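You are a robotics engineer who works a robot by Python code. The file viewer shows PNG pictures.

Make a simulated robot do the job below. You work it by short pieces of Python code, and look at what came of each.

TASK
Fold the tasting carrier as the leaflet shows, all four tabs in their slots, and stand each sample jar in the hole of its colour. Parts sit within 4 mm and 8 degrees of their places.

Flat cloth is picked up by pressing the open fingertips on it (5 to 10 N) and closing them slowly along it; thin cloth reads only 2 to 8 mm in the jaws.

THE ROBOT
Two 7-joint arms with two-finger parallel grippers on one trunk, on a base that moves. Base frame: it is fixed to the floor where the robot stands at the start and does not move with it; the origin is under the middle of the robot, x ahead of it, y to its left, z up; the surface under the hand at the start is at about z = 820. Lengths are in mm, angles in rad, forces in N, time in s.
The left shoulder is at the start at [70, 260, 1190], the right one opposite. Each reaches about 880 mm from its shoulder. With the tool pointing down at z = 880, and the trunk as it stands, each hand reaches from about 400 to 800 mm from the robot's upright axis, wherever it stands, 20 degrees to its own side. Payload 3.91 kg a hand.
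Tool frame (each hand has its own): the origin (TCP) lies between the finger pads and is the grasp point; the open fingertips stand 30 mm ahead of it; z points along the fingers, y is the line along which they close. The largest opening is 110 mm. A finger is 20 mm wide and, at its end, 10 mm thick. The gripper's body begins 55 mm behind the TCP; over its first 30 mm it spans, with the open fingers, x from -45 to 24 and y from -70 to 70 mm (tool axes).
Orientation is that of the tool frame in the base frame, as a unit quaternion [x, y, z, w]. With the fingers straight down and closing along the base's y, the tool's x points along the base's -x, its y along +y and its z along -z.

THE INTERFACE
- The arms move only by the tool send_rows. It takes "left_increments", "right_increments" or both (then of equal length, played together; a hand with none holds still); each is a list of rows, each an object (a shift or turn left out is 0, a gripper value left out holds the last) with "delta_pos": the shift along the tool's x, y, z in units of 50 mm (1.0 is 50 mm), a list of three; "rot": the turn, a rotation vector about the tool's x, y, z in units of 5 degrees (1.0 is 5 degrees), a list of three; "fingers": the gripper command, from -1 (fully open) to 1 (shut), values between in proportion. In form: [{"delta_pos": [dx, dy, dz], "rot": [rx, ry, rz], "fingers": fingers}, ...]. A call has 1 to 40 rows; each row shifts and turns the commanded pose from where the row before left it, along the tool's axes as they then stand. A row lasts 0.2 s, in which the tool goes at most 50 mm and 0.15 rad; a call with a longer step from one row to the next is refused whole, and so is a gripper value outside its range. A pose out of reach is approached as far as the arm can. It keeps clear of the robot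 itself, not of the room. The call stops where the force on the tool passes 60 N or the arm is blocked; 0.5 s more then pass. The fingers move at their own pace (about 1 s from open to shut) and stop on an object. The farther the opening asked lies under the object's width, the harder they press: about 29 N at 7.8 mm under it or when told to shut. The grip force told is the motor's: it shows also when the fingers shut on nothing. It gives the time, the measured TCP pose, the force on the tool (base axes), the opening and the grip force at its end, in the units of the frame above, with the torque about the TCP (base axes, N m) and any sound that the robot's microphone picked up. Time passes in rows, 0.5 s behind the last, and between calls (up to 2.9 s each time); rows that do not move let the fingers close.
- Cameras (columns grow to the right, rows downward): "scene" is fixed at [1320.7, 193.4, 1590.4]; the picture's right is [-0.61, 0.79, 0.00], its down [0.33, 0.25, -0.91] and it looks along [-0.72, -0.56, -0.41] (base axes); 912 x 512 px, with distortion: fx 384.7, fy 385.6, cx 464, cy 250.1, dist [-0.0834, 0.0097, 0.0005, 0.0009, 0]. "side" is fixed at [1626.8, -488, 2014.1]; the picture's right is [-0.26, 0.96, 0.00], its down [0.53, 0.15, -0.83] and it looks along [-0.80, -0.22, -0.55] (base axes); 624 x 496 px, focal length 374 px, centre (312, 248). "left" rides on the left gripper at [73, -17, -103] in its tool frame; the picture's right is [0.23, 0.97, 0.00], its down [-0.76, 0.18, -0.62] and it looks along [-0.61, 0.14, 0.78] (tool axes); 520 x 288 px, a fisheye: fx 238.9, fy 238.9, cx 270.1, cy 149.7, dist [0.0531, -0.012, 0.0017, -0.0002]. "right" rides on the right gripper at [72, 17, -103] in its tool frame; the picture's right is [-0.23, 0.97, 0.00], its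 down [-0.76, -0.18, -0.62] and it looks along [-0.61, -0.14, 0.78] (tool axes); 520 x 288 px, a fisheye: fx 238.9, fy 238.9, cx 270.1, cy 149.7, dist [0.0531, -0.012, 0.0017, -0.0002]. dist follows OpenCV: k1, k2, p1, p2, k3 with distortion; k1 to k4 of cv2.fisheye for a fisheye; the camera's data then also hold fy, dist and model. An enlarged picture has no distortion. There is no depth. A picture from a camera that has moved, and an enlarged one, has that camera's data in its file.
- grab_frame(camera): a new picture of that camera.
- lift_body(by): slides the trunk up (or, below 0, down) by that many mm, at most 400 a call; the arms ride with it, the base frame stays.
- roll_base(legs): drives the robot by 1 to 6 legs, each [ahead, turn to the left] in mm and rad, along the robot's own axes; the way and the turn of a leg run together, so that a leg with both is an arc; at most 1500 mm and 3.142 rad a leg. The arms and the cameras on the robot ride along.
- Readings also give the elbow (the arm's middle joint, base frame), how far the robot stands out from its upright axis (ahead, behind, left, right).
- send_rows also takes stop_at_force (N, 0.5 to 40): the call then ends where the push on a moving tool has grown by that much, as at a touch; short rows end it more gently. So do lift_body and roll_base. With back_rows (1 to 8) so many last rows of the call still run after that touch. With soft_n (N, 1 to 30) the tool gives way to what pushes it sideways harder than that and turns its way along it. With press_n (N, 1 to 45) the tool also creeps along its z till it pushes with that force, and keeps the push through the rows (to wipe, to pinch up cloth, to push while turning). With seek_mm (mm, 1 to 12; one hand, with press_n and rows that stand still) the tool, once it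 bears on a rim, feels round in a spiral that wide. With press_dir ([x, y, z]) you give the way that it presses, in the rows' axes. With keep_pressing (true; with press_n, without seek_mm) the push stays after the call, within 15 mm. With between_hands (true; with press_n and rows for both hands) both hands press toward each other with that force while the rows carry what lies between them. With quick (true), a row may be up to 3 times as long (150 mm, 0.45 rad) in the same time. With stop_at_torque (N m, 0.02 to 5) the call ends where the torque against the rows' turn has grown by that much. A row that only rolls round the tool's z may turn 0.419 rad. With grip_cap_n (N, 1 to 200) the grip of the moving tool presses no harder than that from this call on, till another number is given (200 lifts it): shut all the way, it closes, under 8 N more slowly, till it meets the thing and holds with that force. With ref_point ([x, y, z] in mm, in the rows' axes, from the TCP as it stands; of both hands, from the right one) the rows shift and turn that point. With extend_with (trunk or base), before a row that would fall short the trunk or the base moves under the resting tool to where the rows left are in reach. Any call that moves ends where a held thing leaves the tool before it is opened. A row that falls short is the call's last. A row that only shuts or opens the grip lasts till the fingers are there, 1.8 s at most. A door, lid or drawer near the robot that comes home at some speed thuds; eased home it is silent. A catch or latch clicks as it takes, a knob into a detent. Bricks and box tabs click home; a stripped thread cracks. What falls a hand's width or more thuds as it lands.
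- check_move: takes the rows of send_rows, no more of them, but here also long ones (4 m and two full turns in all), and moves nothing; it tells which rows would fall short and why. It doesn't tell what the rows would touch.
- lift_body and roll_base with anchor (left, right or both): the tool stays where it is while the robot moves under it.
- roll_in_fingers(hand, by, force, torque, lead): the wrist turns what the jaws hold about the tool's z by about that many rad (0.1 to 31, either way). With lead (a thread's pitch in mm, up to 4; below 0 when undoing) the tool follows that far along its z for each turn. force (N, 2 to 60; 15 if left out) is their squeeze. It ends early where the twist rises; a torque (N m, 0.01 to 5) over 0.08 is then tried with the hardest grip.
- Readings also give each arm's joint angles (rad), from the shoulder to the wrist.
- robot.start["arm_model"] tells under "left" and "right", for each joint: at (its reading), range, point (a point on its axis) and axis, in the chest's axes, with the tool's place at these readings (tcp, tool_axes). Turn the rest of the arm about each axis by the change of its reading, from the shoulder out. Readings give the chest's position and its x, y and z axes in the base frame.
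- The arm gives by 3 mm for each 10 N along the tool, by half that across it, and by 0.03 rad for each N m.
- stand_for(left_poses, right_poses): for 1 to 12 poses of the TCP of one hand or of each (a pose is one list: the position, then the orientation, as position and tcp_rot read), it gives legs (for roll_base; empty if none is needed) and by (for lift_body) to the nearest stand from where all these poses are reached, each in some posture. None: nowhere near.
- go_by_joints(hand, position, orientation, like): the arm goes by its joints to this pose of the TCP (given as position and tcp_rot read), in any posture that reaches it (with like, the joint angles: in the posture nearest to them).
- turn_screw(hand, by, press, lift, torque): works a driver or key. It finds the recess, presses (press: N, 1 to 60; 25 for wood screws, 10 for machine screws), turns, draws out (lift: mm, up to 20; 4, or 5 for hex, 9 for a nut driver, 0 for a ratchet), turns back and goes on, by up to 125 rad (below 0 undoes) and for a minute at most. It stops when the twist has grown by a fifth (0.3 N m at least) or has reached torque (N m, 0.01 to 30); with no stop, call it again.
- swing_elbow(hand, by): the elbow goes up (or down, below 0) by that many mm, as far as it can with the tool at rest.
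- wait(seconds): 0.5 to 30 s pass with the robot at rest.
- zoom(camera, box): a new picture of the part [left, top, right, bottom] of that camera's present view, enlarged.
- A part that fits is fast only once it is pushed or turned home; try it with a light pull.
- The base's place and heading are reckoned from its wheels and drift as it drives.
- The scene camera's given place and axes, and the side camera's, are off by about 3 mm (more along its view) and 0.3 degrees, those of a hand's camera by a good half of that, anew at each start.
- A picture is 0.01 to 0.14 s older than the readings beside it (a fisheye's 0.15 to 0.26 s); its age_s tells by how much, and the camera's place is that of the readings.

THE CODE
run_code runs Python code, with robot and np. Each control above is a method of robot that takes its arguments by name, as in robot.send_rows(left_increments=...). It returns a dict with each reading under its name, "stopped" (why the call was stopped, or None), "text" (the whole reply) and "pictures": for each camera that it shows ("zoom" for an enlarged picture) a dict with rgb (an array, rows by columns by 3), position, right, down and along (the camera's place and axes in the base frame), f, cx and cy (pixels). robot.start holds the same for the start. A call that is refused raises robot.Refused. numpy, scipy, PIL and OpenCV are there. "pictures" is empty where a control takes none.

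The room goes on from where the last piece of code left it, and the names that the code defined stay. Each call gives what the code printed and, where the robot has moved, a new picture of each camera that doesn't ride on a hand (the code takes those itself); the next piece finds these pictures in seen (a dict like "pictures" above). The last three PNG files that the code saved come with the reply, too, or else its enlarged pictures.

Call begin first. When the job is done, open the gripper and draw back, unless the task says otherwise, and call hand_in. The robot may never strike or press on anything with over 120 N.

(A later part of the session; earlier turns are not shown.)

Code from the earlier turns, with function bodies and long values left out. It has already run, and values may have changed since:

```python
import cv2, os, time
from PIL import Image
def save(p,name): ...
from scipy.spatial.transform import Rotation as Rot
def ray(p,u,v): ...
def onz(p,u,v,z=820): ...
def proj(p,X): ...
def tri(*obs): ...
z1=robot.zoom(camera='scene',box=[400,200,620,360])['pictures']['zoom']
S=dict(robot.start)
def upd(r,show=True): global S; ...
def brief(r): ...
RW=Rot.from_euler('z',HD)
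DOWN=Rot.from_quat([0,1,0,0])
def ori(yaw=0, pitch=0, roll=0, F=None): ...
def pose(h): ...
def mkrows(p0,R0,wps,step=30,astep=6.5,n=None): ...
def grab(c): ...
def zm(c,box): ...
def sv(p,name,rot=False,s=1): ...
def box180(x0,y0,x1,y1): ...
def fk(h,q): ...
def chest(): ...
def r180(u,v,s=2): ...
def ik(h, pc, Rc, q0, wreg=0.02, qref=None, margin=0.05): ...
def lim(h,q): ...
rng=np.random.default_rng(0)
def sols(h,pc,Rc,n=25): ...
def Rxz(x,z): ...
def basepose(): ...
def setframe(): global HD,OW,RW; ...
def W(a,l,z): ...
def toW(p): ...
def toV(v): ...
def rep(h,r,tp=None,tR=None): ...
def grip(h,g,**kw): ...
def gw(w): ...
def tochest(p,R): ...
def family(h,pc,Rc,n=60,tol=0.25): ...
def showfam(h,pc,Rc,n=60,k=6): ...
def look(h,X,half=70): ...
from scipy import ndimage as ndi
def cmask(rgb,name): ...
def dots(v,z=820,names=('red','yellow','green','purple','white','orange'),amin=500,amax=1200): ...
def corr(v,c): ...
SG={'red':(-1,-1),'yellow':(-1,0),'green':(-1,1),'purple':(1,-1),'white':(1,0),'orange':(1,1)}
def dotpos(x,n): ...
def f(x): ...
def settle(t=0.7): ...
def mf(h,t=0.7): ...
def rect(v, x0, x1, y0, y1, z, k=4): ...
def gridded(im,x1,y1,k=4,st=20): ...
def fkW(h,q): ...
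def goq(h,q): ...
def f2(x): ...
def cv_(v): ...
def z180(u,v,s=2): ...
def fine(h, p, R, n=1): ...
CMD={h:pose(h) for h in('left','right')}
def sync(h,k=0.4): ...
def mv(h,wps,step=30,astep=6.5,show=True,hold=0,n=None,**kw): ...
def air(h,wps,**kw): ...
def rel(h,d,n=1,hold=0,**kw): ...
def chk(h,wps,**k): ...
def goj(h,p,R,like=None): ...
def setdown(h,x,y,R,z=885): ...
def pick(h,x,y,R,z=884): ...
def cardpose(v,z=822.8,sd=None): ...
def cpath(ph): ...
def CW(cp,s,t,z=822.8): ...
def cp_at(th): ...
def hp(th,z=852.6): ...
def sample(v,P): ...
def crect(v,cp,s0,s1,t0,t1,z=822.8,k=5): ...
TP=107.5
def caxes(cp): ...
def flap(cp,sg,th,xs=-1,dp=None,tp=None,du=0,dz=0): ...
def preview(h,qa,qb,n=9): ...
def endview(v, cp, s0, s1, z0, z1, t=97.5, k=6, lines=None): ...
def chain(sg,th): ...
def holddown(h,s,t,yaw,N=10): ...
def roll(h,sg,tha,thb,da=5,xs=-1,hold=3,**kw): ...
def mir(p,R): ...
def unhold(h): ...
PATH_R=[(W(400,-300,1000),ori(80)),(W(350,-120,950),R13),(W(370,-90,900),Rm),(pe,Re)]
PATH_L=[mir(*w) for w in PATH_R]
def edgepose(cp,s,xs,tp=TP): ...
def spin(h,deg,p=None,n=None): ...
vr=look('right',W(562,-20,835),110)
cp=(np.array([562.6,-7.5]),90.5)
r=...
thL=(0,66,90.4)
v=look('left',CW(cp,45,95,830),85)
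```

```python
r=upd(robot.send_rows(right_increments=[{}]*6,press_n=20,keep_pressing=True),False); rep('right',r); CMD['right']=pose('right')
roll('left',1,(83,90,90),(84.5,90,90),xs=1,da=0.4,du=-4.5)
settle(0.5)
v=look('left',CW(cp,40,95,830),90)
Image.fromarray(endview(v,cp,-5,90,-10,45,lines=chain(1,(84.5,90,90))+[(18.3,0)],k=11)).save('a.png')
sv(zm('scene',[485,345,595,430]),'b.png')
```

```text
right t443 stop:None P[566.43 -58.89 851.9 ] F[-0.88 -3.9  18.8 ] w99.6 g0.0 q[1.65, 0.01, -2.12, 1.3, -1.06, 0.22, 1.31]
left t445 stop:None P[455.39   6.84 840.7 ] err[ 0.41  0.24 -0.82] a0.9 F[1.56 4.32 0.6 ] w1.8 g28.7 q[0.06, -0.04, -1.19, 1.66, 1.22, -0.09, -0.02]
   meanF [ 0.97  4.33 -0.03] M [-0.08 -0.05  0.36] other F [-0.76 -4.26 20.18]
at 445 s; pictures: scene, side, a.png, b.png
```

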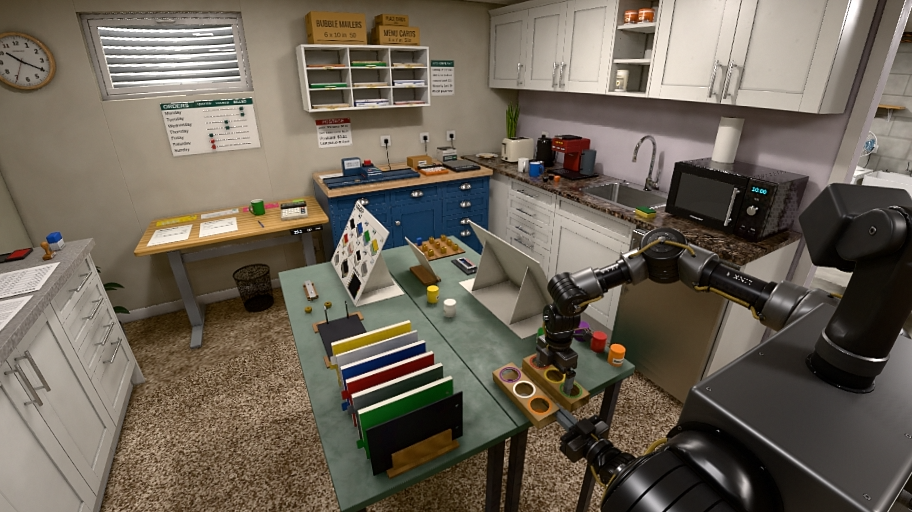

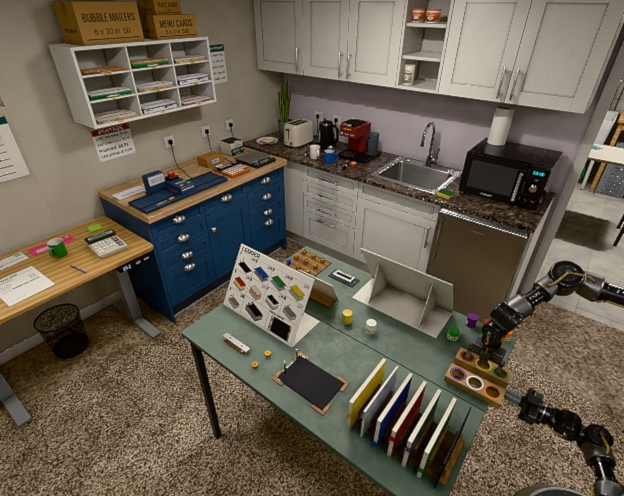

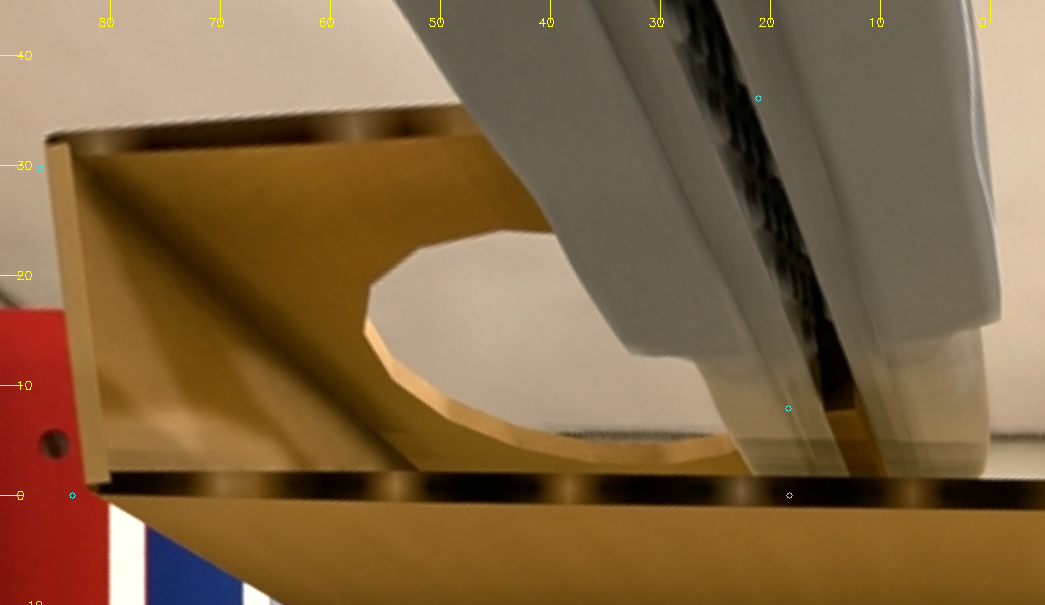

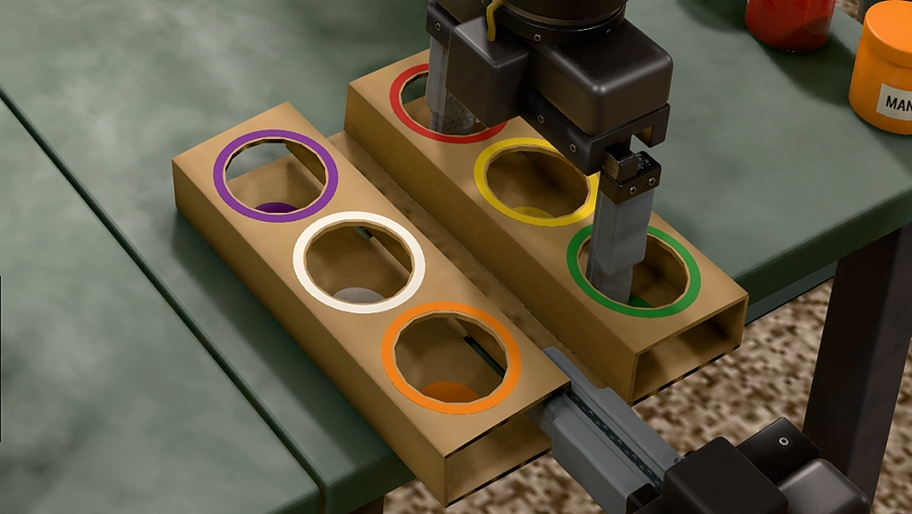

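```python
for a,b in((84.5,87),(87,88.5),(88.5,90)):
    r=roll('left',1,(a,90,90),(b,90,90),xs=1,da=0.7,du=-4.8)
settle(0.5)
v=look('left',CW(cp,40,95,830),90)
Image.fromarray(endview(v,cp,-5,90,-10,45,lines=chain(1,(90,90,90))+[(18.3,0)],k=11)).save('a.png')
sv(zm('scene',[500,365,570,420]),'b.png')
```

```text
left t447 stop:None P[455.17   5.86 837.8 ] err[ 0.19  0.38 -0.91] a0.9 F[ 2.11  3.36 -0.1 ] w1.8 g28.9 q[0.06, -0.04, -1.19, 1.64, 1.23, -0.09, -0.06]
   meanF [2.03 3.59 0.12] M [-0.04  0.11  0.39] other F [-0.76 -4.35 20.36]
left t448 stop:None P[455.53   4.82 837.8 ] err[ 0.54 -0.23  0.79] a0.9 F[-0.25  4.71  0.4 ] w2.1 g28.8 q[0.06, -0.04, -1.2, 1.64, 1.23, -0.09, -0.08]
   meanF [-0.27  4.31  0.08] M [-0.04  0.    0.46] other F [-0.51 -4.53 19.37]
left t449 stop:None P[455.7    4.68 836.7 ] err[0.71 0.02 1.4 ] a0.8 F[2.13 3.81 0.6 ] w2.1 g29.0 q[0.06, -0.04, -1.2, 1.63, 1.23, -0.08, -0.1]
    ['heard: click, click']
   meanF [1.59 3.16 0.38] M [-0.09  0.09  0.43] other F [-0.66 -4.23 20.07]
at 450 s; pictures: scene, side, a.png, b.png
```

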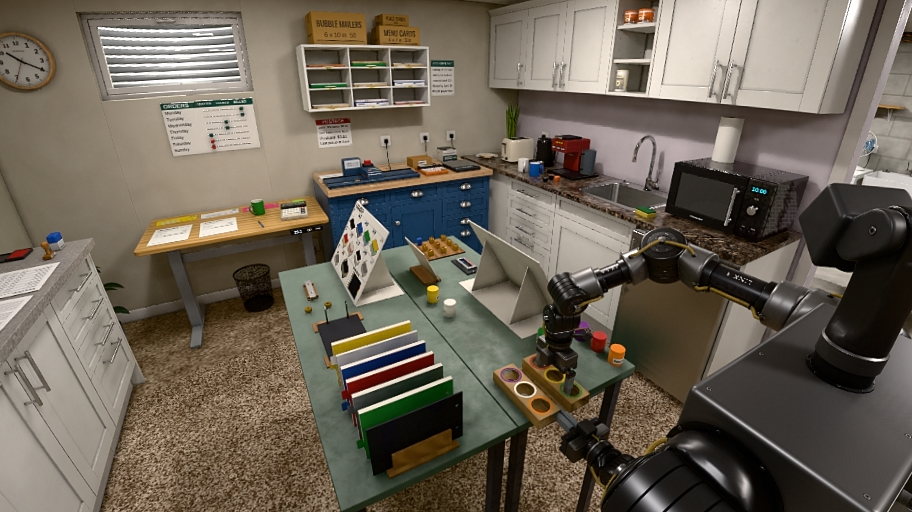

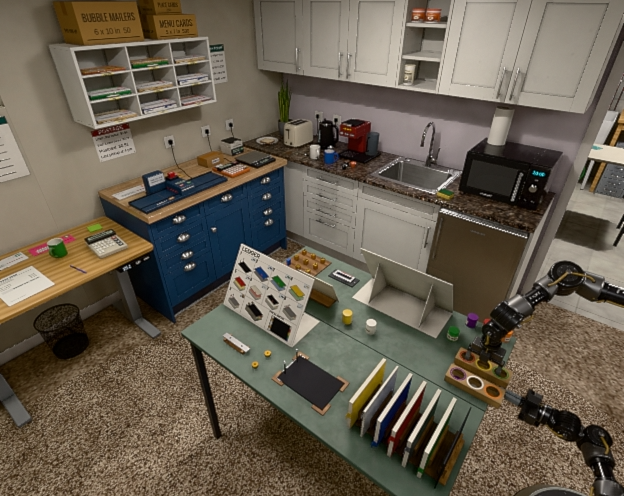

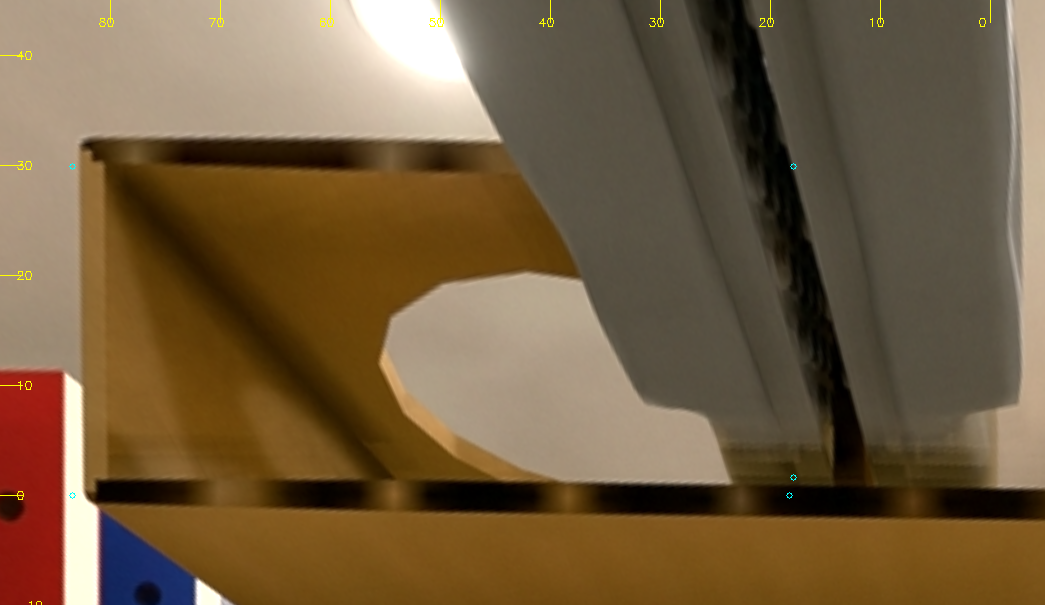

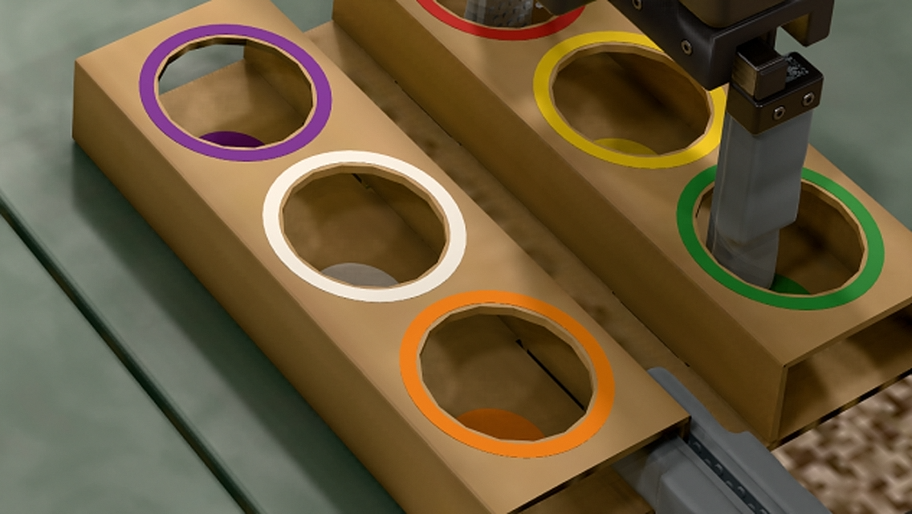

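```python
r=roll('left',1,(90,90,90),(90,90,90),xs=1,du=-4.8,dz=-1.8)
r=roll('left',1,(90,90,90),(90,90,90),xs=1,du=-4.2,dz=-0.3)
grip('left',gw(14)); print(mf('left'))
air('left',[flap(cp,1,(90,90,90),xs=1,tp=TP+50,du=-3.5)],step=6); r=settle(1.5); rep('left',r)
v=look('left',CW(cp,40,95,830),70)
Image.fromarray(endview(v,cp,-5,95,-10,45,lines=chain(1,(90,90,90))+[(18.3,0)],k=10)).save('a.png')
sv(zm('scene',[490,355,590,430]),'b.png')
```

```text
left t451 stop:None P[455.02   4.48 835.8 ] err[ 0.03 -0.18  2.3 ] a0.7 F[1.59 3.78 2.6 ] w2.1 g29.4 q[0.06, -0.04, -1.2, 1.63, 1.23, -0.08, -0.1]
   meanF [1.32 3.42 3.31] M [0.05 0.15 0.42] other F [-0.55 -4.14 20.31]
left t452 stop:None P[455.02   4.48 835.8 ] err[ 0.04 -0.78  0.8 ] a0.6 F[1.68 0.65 0.5 ] w2.1 g28.8 q[0.06, -0.04, -1.2, 1.63, 1.23, -0.08, -0.1]
   meanF [1.44 1.66 1.2 ] M [0.03 0.08 0.43] other F [-0.98 -3.93 19.8 ]
left t453 stop:None P[456.12   4.97 833.1 ] F[ 0.54  0.02 -0.1 ] w14.2 g0.0 q[0.06, -0.03, -1.2, 1.63, 1.22, -0.08, -0.09]
[-0.13 -0.19 -0.22]
left t456 stop:None P[405.17   5.85 834.4 ] err[ 0.19  0.32 -0.9 ] a0.3 F[0.9  0.19 1.1 ] w14.2 g0.1 q[-0.07, -0.03, -1.2, 1.73, 1.21, 0.01, -0.17]
left t458 stop:None P[405.4    5.84 834.3 ] F[-0.72 -0.1   0.4 ] w14.2 g0.1 q[-0.07, -0.03, -1.2, 1.73, 1.21, 0.01, -0.17]
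at 458 s; pictures: scene, side, a.png, b.png
```

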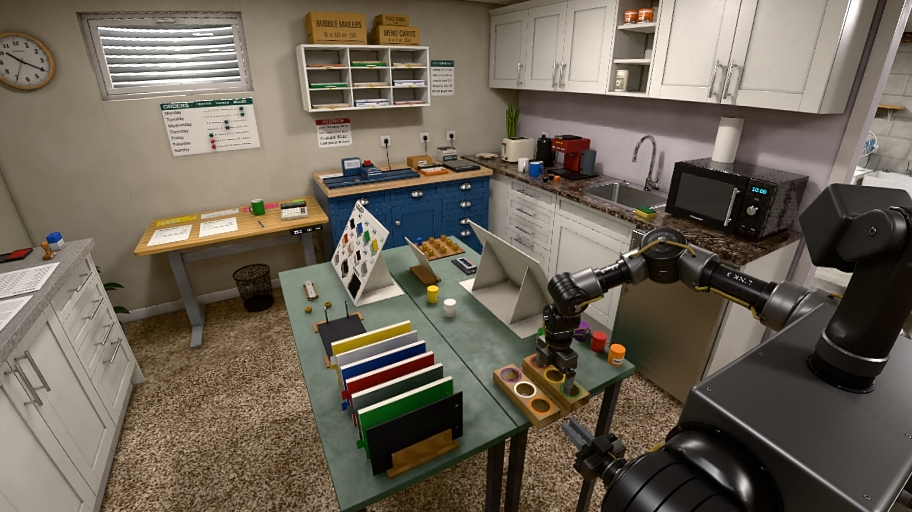

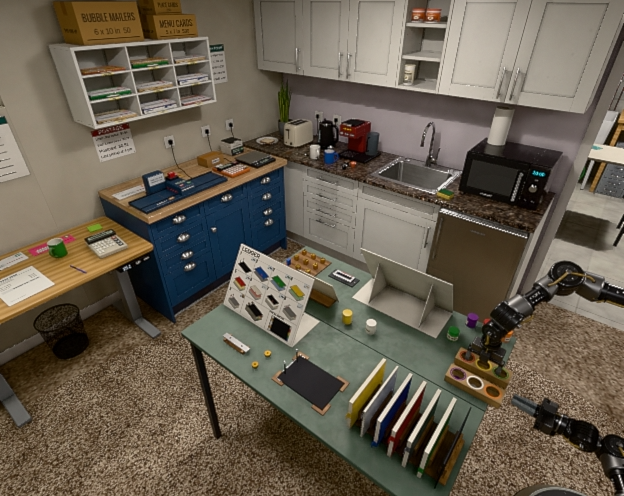

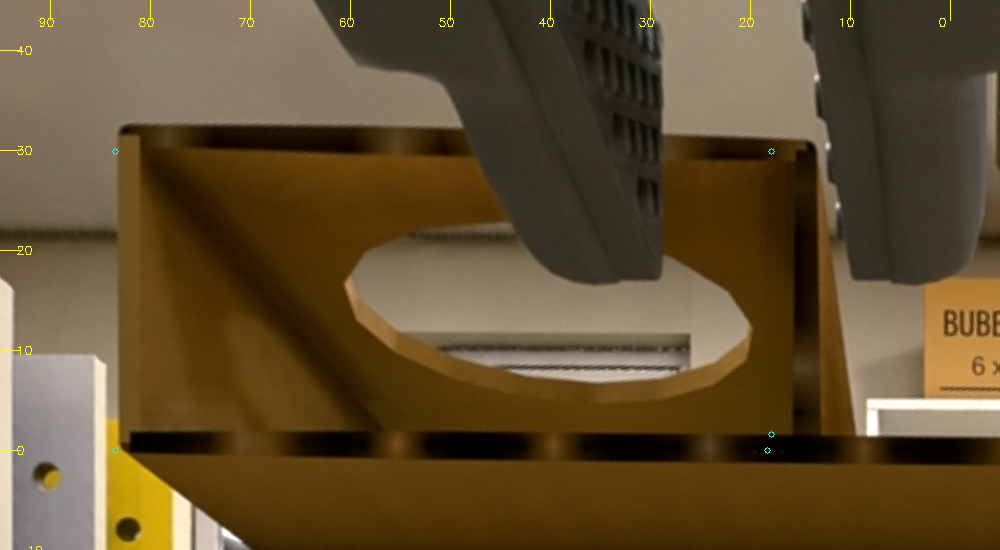

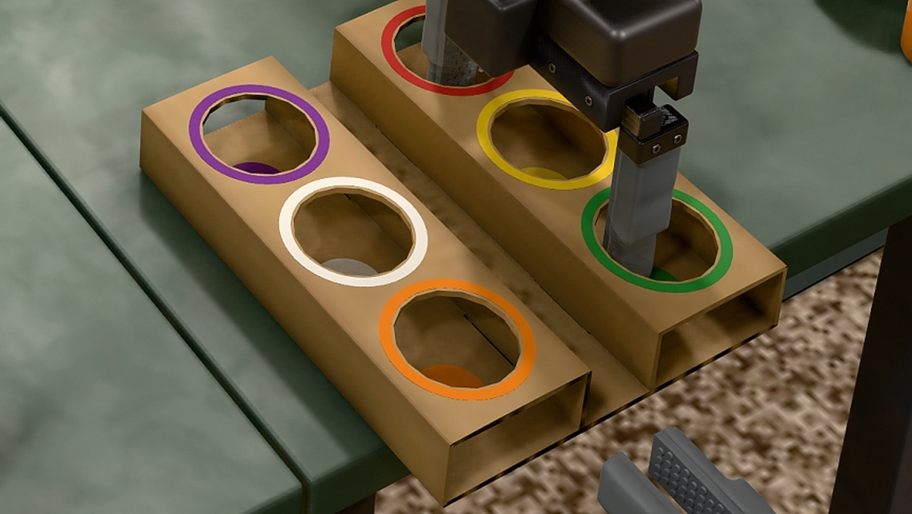

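```python
air('left',[(W(390,180,860),CMD['left'][1])],show=False)
air('left',[PATH_L[3]],show=False)
air('left',PATH_L[2::-1],step=30,astep=6)
CMD['right']=pose('right'); rel('right',[0,0,14],4,2); CMD['right']=pose('right'); rep('right',S)
print(toW(CMD['right'][0]))
v=look('right',CW(cp,-50,0,852),140); sv(v['full'],'a.png',True,2)
```

```text
left t471 stop:None P[ 401.59  298.99 1001.  ] err[ 1.59 -1.01  1.  ] a0.2 F[-1.13 -0.18  0.1 ] w14.2 g0.1 q[1.97, 0.83, -1.88, 2.33, -1.38, 0.19, 1.65]
right t472 stop:None P[566.03 -56.55 857.7 ] F[ 0.   0.  -0.1] w99.6 g0.0 q[1.67, 0.02, -2.1, 1.32, -1.08, 0.22, 1.32]
[566.03 -56.55 857.7 ]
at 472 s; pictures: scene, side, a.png
```

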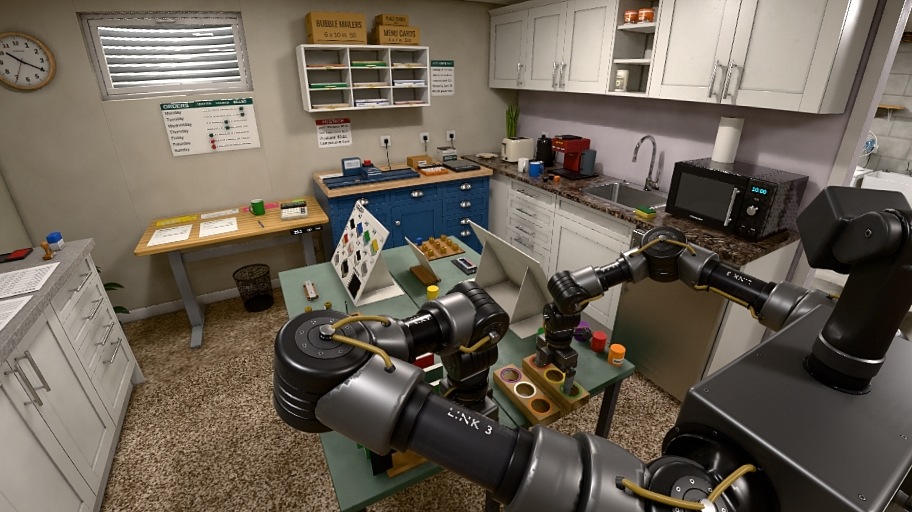

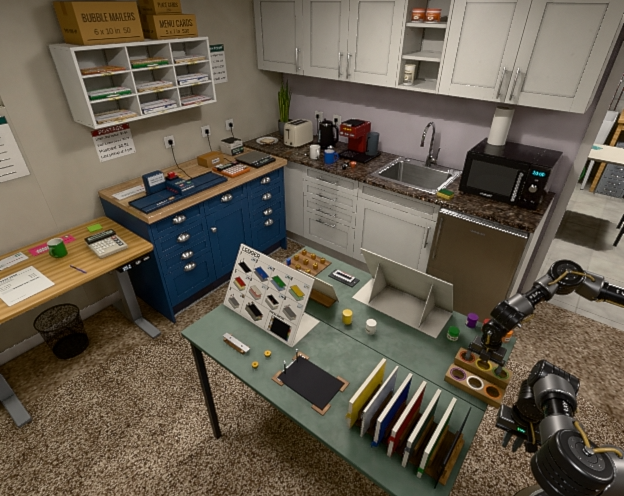

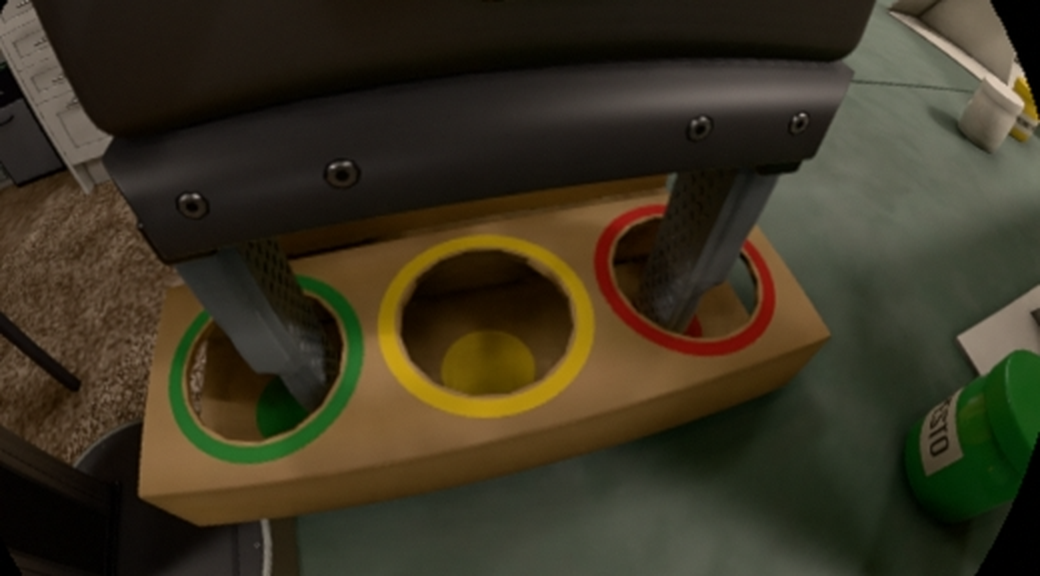

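```python
cp=(np.array([562.0,-9.0]),91.0)
air('right',[(CW(cp,-50.8,0,866),ori(91))],step=3)
grip('right',1,grip_cap_n=7); r=settle(0.7); rep('right',r)
def cpb(k): return (cp[0]+(np.array([636,2.])-cp[0])*k,91+(3-91)*k)
path=[(CW(cpb(k),-50.8,0,866.3),ori(cpb(k)[1])) for k in np.linspace(0,1,31)[1:]]
c=chk('right',path,n=1)['text']; print(c)
if c.startswith('every'):
    mv('right',path,n=1,hold=3); print(toV(S['right_mean force']))
v=grab('right'); sv(v,'a.png',True,2)
```

```text
right t474 stop:None P[562.65 -60.48 866.1 ] err[-0.24 -0.69  0.1 ] a0.4 F[ 0.79  0.68 -0.6 ] w99.6 g0.0 q[1.68, 0.03, -2.09, 1.35, -1.09, 0.22, 1.33]
right t475 stop:None P[562.84 -60.17 865.8 ] F[-0.21  0.23  0.5 ] w80.9 g6.8 q[1.68, 0.03, -2.09, 1.35, -1.09, 0.22, 1.33]
right t476 stop:None P[562.89 -60.04 865.8 ] F[ 0.82 -0.84  0.3 ] w80.9 g5.6 q[1.68, 0.03, -2.09, 1.34, -1.09, 0.22, 1.33]
every row is in reach
right t483 stop:None P[585.76  -2.16 866.4 ] err[ 0.49 -1.51  0.1 ] a0.2 F[-0.14 -0.17 -0.4 ] w80.9 g6.2 q[1.58, -0.13, -1.93, 0.99, -1.26, 0.2, 2.67]
[ 0.18  0.07 -0.25]
at 483 s; pictures: scene, side, a.png
```

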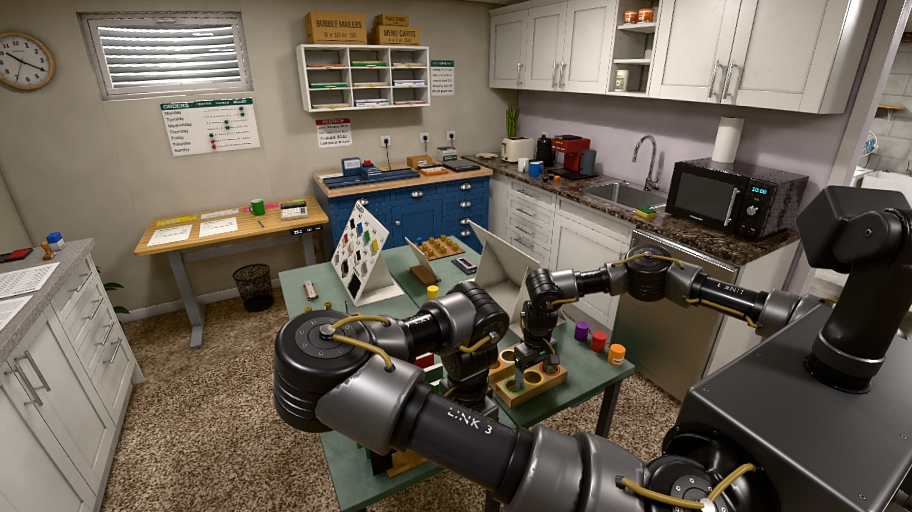

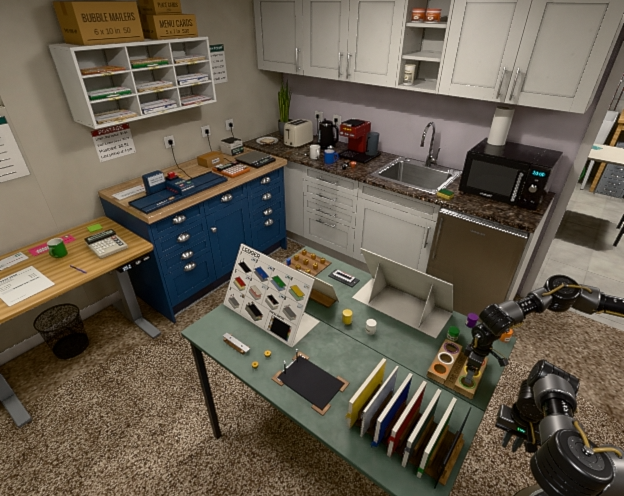

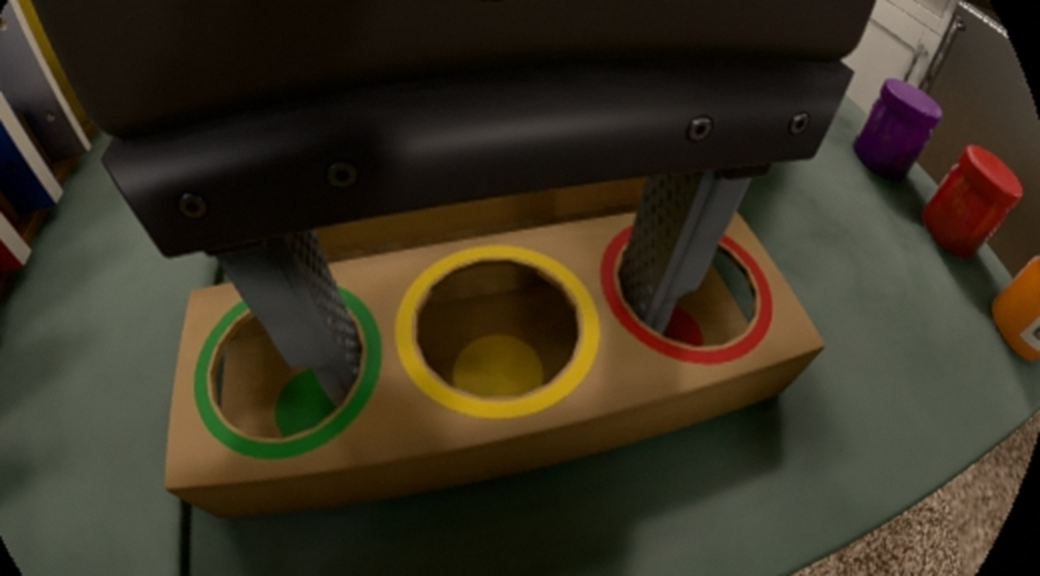

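```python
grip('right',gw(98)); rel('right',[0,0,50],5,1)
air('right',[(W(610,-10,990),ori(15),-1)]); settle(0.5)
ZD=852.7
def fitcirc(P,r0=None,tol=0.5,it=300):
    best=None
    def ls(Q):
        s=np.linalg.lstsq(np.c_[2*Q,np.ones(len(Q))],(Q**2).sum(1),rcond=None)[0]; return s[:2],np.sqrt(max(s[2]+s[0]**2+s[1]**2,0))
    for i in range(it):
        c,r=ls(P[rng.choice(len(P),3,replace=False)])
        if r0 and not r0[0]<r<r0[1]: continue
        m=np.abs(np.linalg.norm(P-c,axis=1)-r)<tol
        if best is None or m.sum()>best.sum(): best=m
    if best is None: return None
    for i in range(2):
        c,r=ls(P[best]); best=np.abs(np.linalg.norm(P-c,axis=1)-r)<tol
        if best.sum()<5: return None
    ang=np.arctan2(*(P[best]-c).T[::-1]); cov=len(set((ang//(np.pi/18)).astype(int)))/36
    return c,r,cov
def planepts(v,uv,z):
    d=np.c_[(uv[:,0]-v['cx'])/v['f'],(uv[:,1]-v['cy'])/v['f'],np.ones(len(uv))]@np.array([v['right'],v['down'],v['along']])
    X=v['position']+d*((z-v['position'][2])/d[:,2])[:,None]; return RW.inv().apply(X-OW)[:,:2]
def rings(v,z=None):
    z=ZD if z is None else z
    w=cv_(v); out={}
    for n in SG:
        m=ndi.binary_opening(cmask(v['rgb'],n),iterations=1)
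        cs,_=cv2.findContours(m.astype('uint8'),cv2.RETR_EXTERNAL,cv2.CHAIN_APPROX_NONE)
        for c in sorted(cs,key=lambda c:-len(c))[:4]:
            if len(c)<80: continue
            ft=fitcirc(planepts(w,c[::2,0,:].astype(float),z),(27.5,31.5))
            if ft and ft[2]>0.5: out[n]=ft; break
    return out
def carrier(v):
    d=rings(v); ns=list(d)
    if len(ns)<2: print('few rings',ns); return None
    A=np.array([[SG[n][0]*50.8,SG[n][1]*61.74] for n in ns]); B=np.array([d[n][0] for n in ns])
    a,b=A-A.mean(0),B-B.mean(0); th=np.arctan2((a[:,0]*b[:,1]-a[:,1]*b[:,0]).sum(),(a*b).sum())
    Rm=np.array([[np.cos(th),-np.sin(th)],[np.sin(th),np.cos(th)]]); c=B.mean(0)-Rm@A.mean(0)
    print('carrier',c,'heading %.2f'%np.degrees(th),'scale %.3f'%(np.linalg.norm(b)/np.linalg.norm(a)),{n:(d[n][0].round(1).tolist(),round(float(d[n][1]),1)) for n in ns})
    return c,np.degrees(th)
v=look('right',W(636,2,852),115); cpc=carrier(v); sv(v,'a.png',True,2)
air('right',[(W(640,-10,1010),ori(15,22))]); settle(0.5)
vf=look('right',W(1070,45,850),45); sv(vf,'b.png',True,2); sv(vf['full'],'c.png',True,2)
```

```text
right t483 stop:None P[586.04  -1.82 866.3 ] F[-0.22  0.01  0.1 ] w97.8 g0.2 q[1.58, -0.13, -1.93, 0.99, -1.26, 0.2, 2.66]
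right t486 stop:None P[611.55 -10.74 989.9 ] err[ 1.55 -0.74 -0.1 ] a0.4 F[-0.86 -0.28  0.  ] w109.9 g0.0 q[1.84, -0.16, -2.06, 0.98, -1.27, 0.51, 2.45]
carrier [637.09   0.18] heading 3.20 scale 0.994 {'red': ([590.4, -64.2], 28.3), 'yellow': ([586.9, -2.6], 28.6), 'green': ([583.5, 59.0], 28.2), 'purple': ([690.7, -58.5], 27.9), 'white': ([687.3, 3.0], 28.4), 'orange': ([683.8, 64.5], 28.5)}
right t488 stop:None P[ 640.8   -11.17 1010.5 ] err[ 0.8  -1.17  0.5 ] a0.2 F[0.81 0.15 0.1 ] w109.9 g0.1 q[1.88, -0.04, -1.98, 1.3, -1.16, 0.04, 2.68]
at 488 s; pictures: scene, side, a.png, b.png, c.png
```

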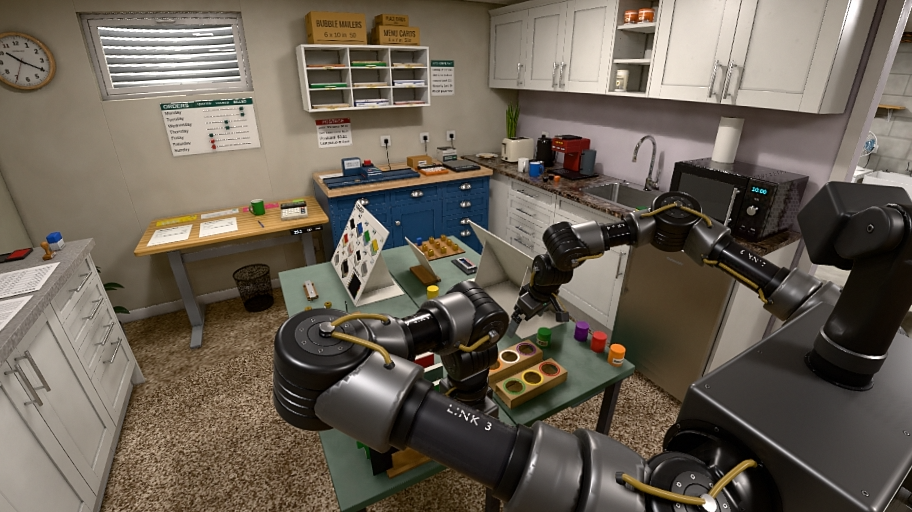

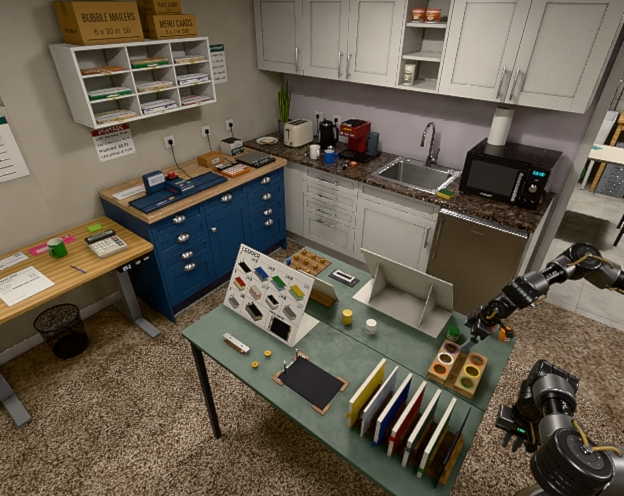

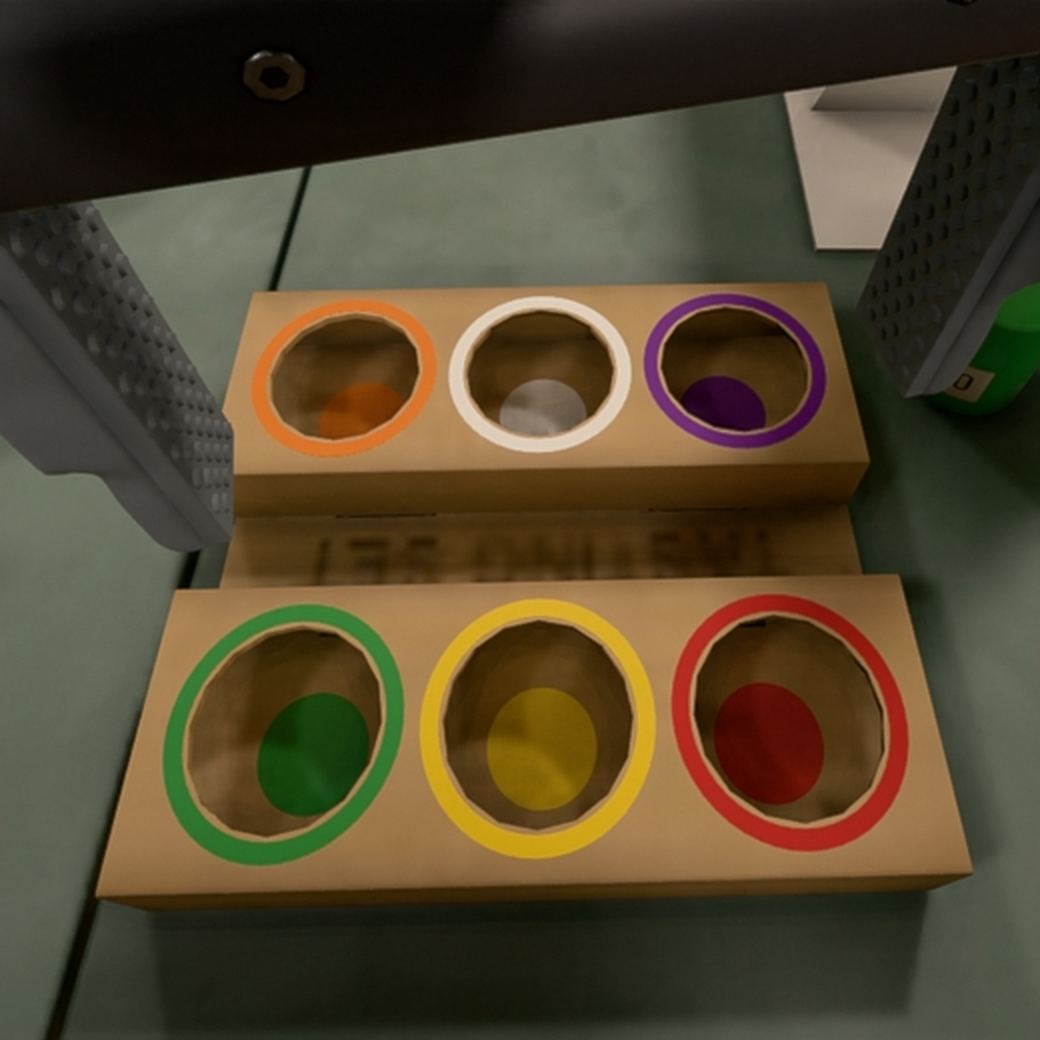

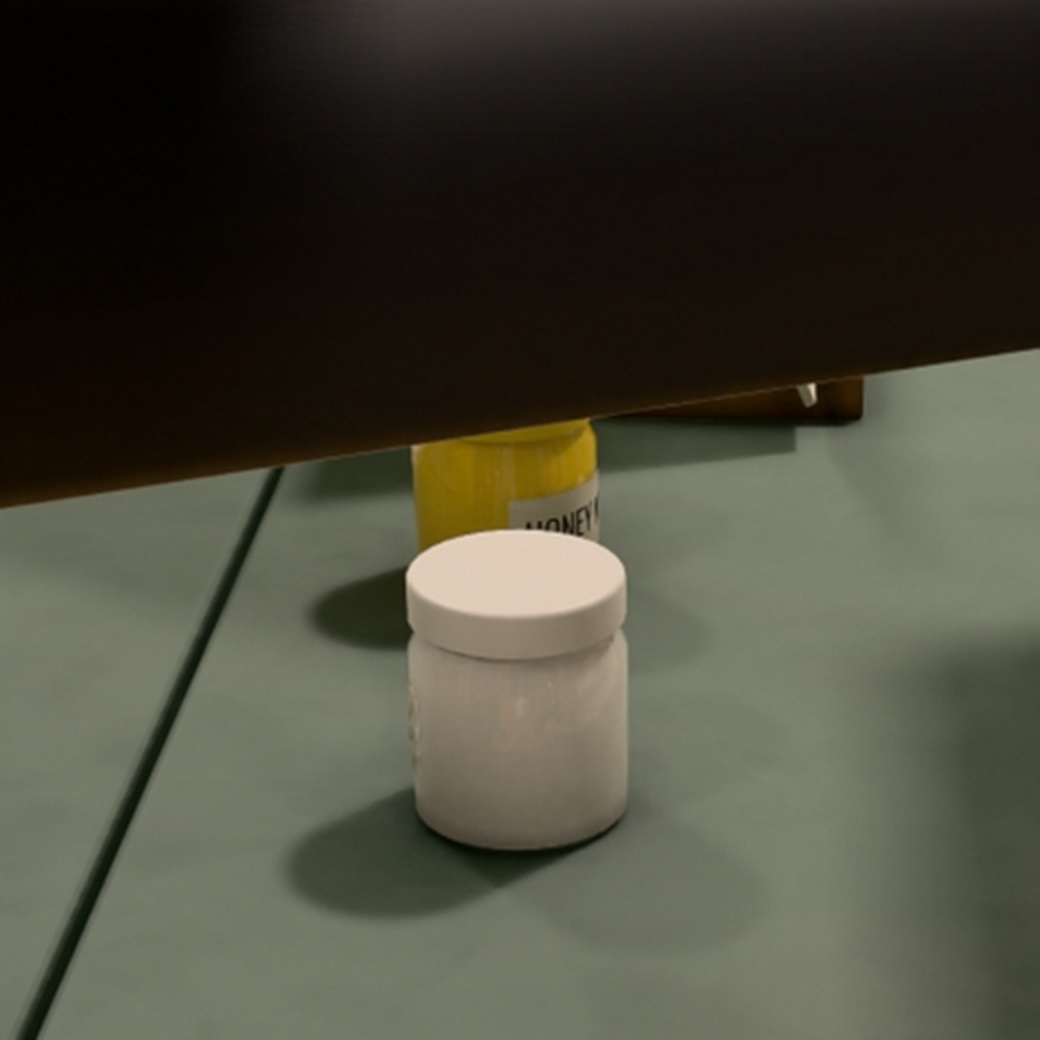

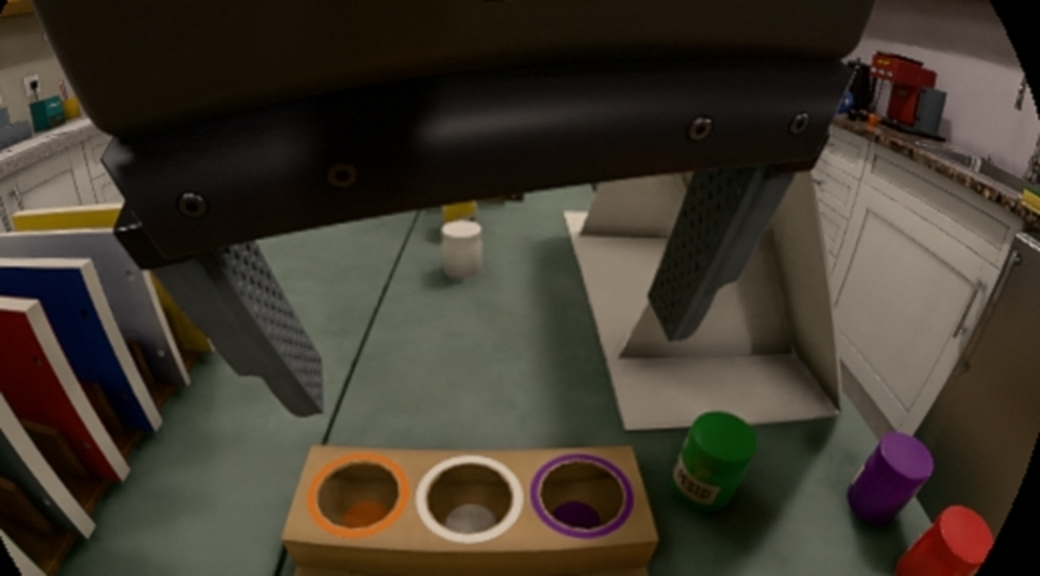

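```python
RWo=Rot.from_euler('z',-0.417)
def old2P(X):
    w=RWo.inv().apply(X); return np.array([679-w[1]+5,w[0]-609+23,w[2]])
for n,uv in [('menu base near-right',(233,261)),('menu base near-left',(184,275)),('menu base far-left',(134,224))]: print(n,old2P(onz(z1,*uv,816)))
o,d=ray(z1,120,120); print('menu top ray',[old2P(o+d*(z-o[2])/d[2]).round() for z in(930,960,990)])
print('white',toW(onz(cv_(vf),*z180(516,573),868.5)))
def chestT(x,y,psi,z): return np.array([x,y,z]),Rot.from_euler('z',psi,degrees=True).as_matrix()
def ori2(yaw,pitch,head=0): return RW*Rot.from_euler('z',head,degrees=True)*Rot.from_euler('y',-pitch,degrees=True)*Rot.from_euler('z',yaw,degrees=True)*DOWN
for psi in(-35,-45):
  c,C=chestT(200,0,psi,1190)
  for nm,P,hd in(('yellow',[1113,52,868],-5),('white',[998,39,868],-10),('stage',[790,40,868],-20),('stage2',[790,140,868],-20),('stage3',[670,165,868],-20)):
    Rm_=(RW.inv()*ori2(0,30,hd)).as_matrix()
    for q in family('left',C.T@(np.array(P)-c),C.T@Rm_,n=25)[:2]:
        pts=fk('left',q)[2]; print(psi,nm,np.round(q,2).tolist(),'elb',(c+C@pts[3]).round(),'lim %.2f'%lim('left',q).min())
```

```text
menu base near-right [1236.41  -34.67  816.  ]
menu base near-left [1233.23   35.87  816.  ]
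menu base far-left [1396.14   40.61  816.  ]
menu top ray [array([1496.,   16.,  930.]), array([1427.,   40.,  960.]), array([1358.,   64.,  990.])]
white [1008.18   38.55  868.5 ]
-35 yellow [0.86, 0.46, 0.11, 0.89, -0.47, -1.27, 0.63] elb [731. 156. 994.] lim 0.74
-35 yellow [0.97, 0.6, -0.22, 0.76, -0.84, -1.06, 1.14] elb [ 754.  183. 1037.] lim 0.63
-35 white [0.54, 0.23, 0.32, 1.56, -0.11, -1.62, 0.16] elb [637. 128. 892.] lim 0.39
-35 white [0.54, 0.24, 0.23, 1.55, 0.22, -1.62, -0.08] elb [638. 129. 892.] lim 0.39
-35 stage [0.35, -0.33, 0.8, 2.28, -0.65, -1.9, -0.0] elb [469.   6. 855.] lim 0.07
-35 stage2 [-0.9, 2.22, -0.05, 2.33, -0.22, -0.75, 2.59] elb [ 742.  307. 1309.] lim 0.18
-35 stage2 [1.98, 0.31, 2.5, 2.33, 0.78, -0.75, 2.56] elb [ 758.   90. 1309.] lim 0.07
-45 yellow [0.67, 0.62, 0.39, 1.06, -0.76, -1.33, 0.84] elb [744. 150. 972.] lim 0.67
-45 yellow [0.7, 0.43, 0.47, 1.15, 0.29, -1.42, -0.23] elb [722.  86. 948.] lim 0.59
-45 white [1.35, 1.24, -1.58, 1.62, -1.04, -0.51, 2.46] elb [ 784.  277. 1157.] lim 0.43
-45 white [1.4, -0.03, 1.64, 1.6, 1.15, -0.58, -2.4] elb [ 711. -116. 1125.] lim 0.31
-45 stage [1.64, -0.05, 2.08, 2.41, 1.36, -0.82, 2.76] elb [ 709. -127. 1202.] lim 0.10
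-45 stage [1.93, 0.19, 2.48, 2.4, 0.76, -0.85, 2.83] elb [ 747.  -51. 1296.] lim 0.09
-45 stage2 [0.02, 1.78, -0.75, 2.41, -0.54, -0.79, 2.44] elb [ 714.  385. 1248.] lim 0.11
-45 stage2 [0.66, 1.7, -1.23, 2.41, -0.76, -0.78, 2.47] elb [ 698.  406. 1213.] lim 0.10
at 488 s; pictures: none, as the robot has not moved
```

```python
c,C=chestT(200,0,-40,1210)
q=np.array([2.0,0.6,-2.0,2.0,-1.2,0.3,-2.2])
for nm,P,pit,yaw in(('start',[800,60,1060],0,60),('mid',[900,50,960],15,40),('white',[1000,39,880],20,20),('yellow',[1115,52,880],25,20),('yellow35',[1113,52,880],35,20),('back',[900,50,920],25,20),('stage',[800,40,880],25,20),('stage2',[800,140,880],25,20)):
    Rm_=(RW.inv()*ori2(yaw,pit,-10)).as_matrix()
    q,e,a=ik('left',C.T@(np.array(P)-c),C.T@Rm_,q,wreg=0.03); pts=fk('left',q)[2]
    print(nm,np.round(q,2).tolist(),'e %.1f a %.1f'%(e,a),'elb',(c+C@pts[3]).round(),'wr',(c+C@pts[5]).round(),'lim %.2f'%lim('left',q).min())
```

```text
start [2.37, 1.05, -2.26, 2.08, -1.42, 0.34, -2.21] e 0.0 a 0.0 elb [ 747.  293. 1347.] wr [ 800.   60. 1250.] lim 0.05
mid [2.12, 1.03, -2.38, 1.88, -1.11, -0.09, -2.72] e 0.0 a 0.0 elb [ 771.  271. 1301.] wr [ 852.   58. 1144.] lim 0.19
white [1.88, 0.81, -2.52, 1.53, -0.83, -0.18, -2.95] e 19.8 a 11.5 elb [ 795.  182. 1269.] wr [ 908.   20. 1054.] lim 0.05
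yellow [1.73, 0.73, -2.52, 1.09, -0.67, -0.06, -2.95] e 31.5 a 21.6 elb [ 800.  147. 1231.] wr [ 992.   26. 1037.] lim 0.05
yellow35 [1.73, 0.74, -2.52, 1.17, -0.66, -0.27, -2.95] e 27.2 a 19.1 elb [ 800.  152. 1231.] wr [ 973.   22. 1024.] lim 0.05
back [2.07, 1.0, -2.52, 1.98, -0.94, -0.39, -2.95] e 3.1 a 1.7 elb [ 777.  258. 1294.] wr [ 817.   58. 1092.] lim 0.05
stage [1.93, 0.91, -2.52, 2.26, -0.98, -0.65, -2.64] e 0.0 a 0.0 elb [ 790.  219. 1273.] wr [ 721.   54. 1052.] lim 0.05
stage2 [1.92, 1.34, -2.39, 2.33, -1.11, -0.7, -2.95] e 2.8 a 1.4 elb [ 737.  364. 1225.] wr [ 718.  148. 1053.] lim 0.05
at 488 s; pictures: none, as the robot has not moved
```

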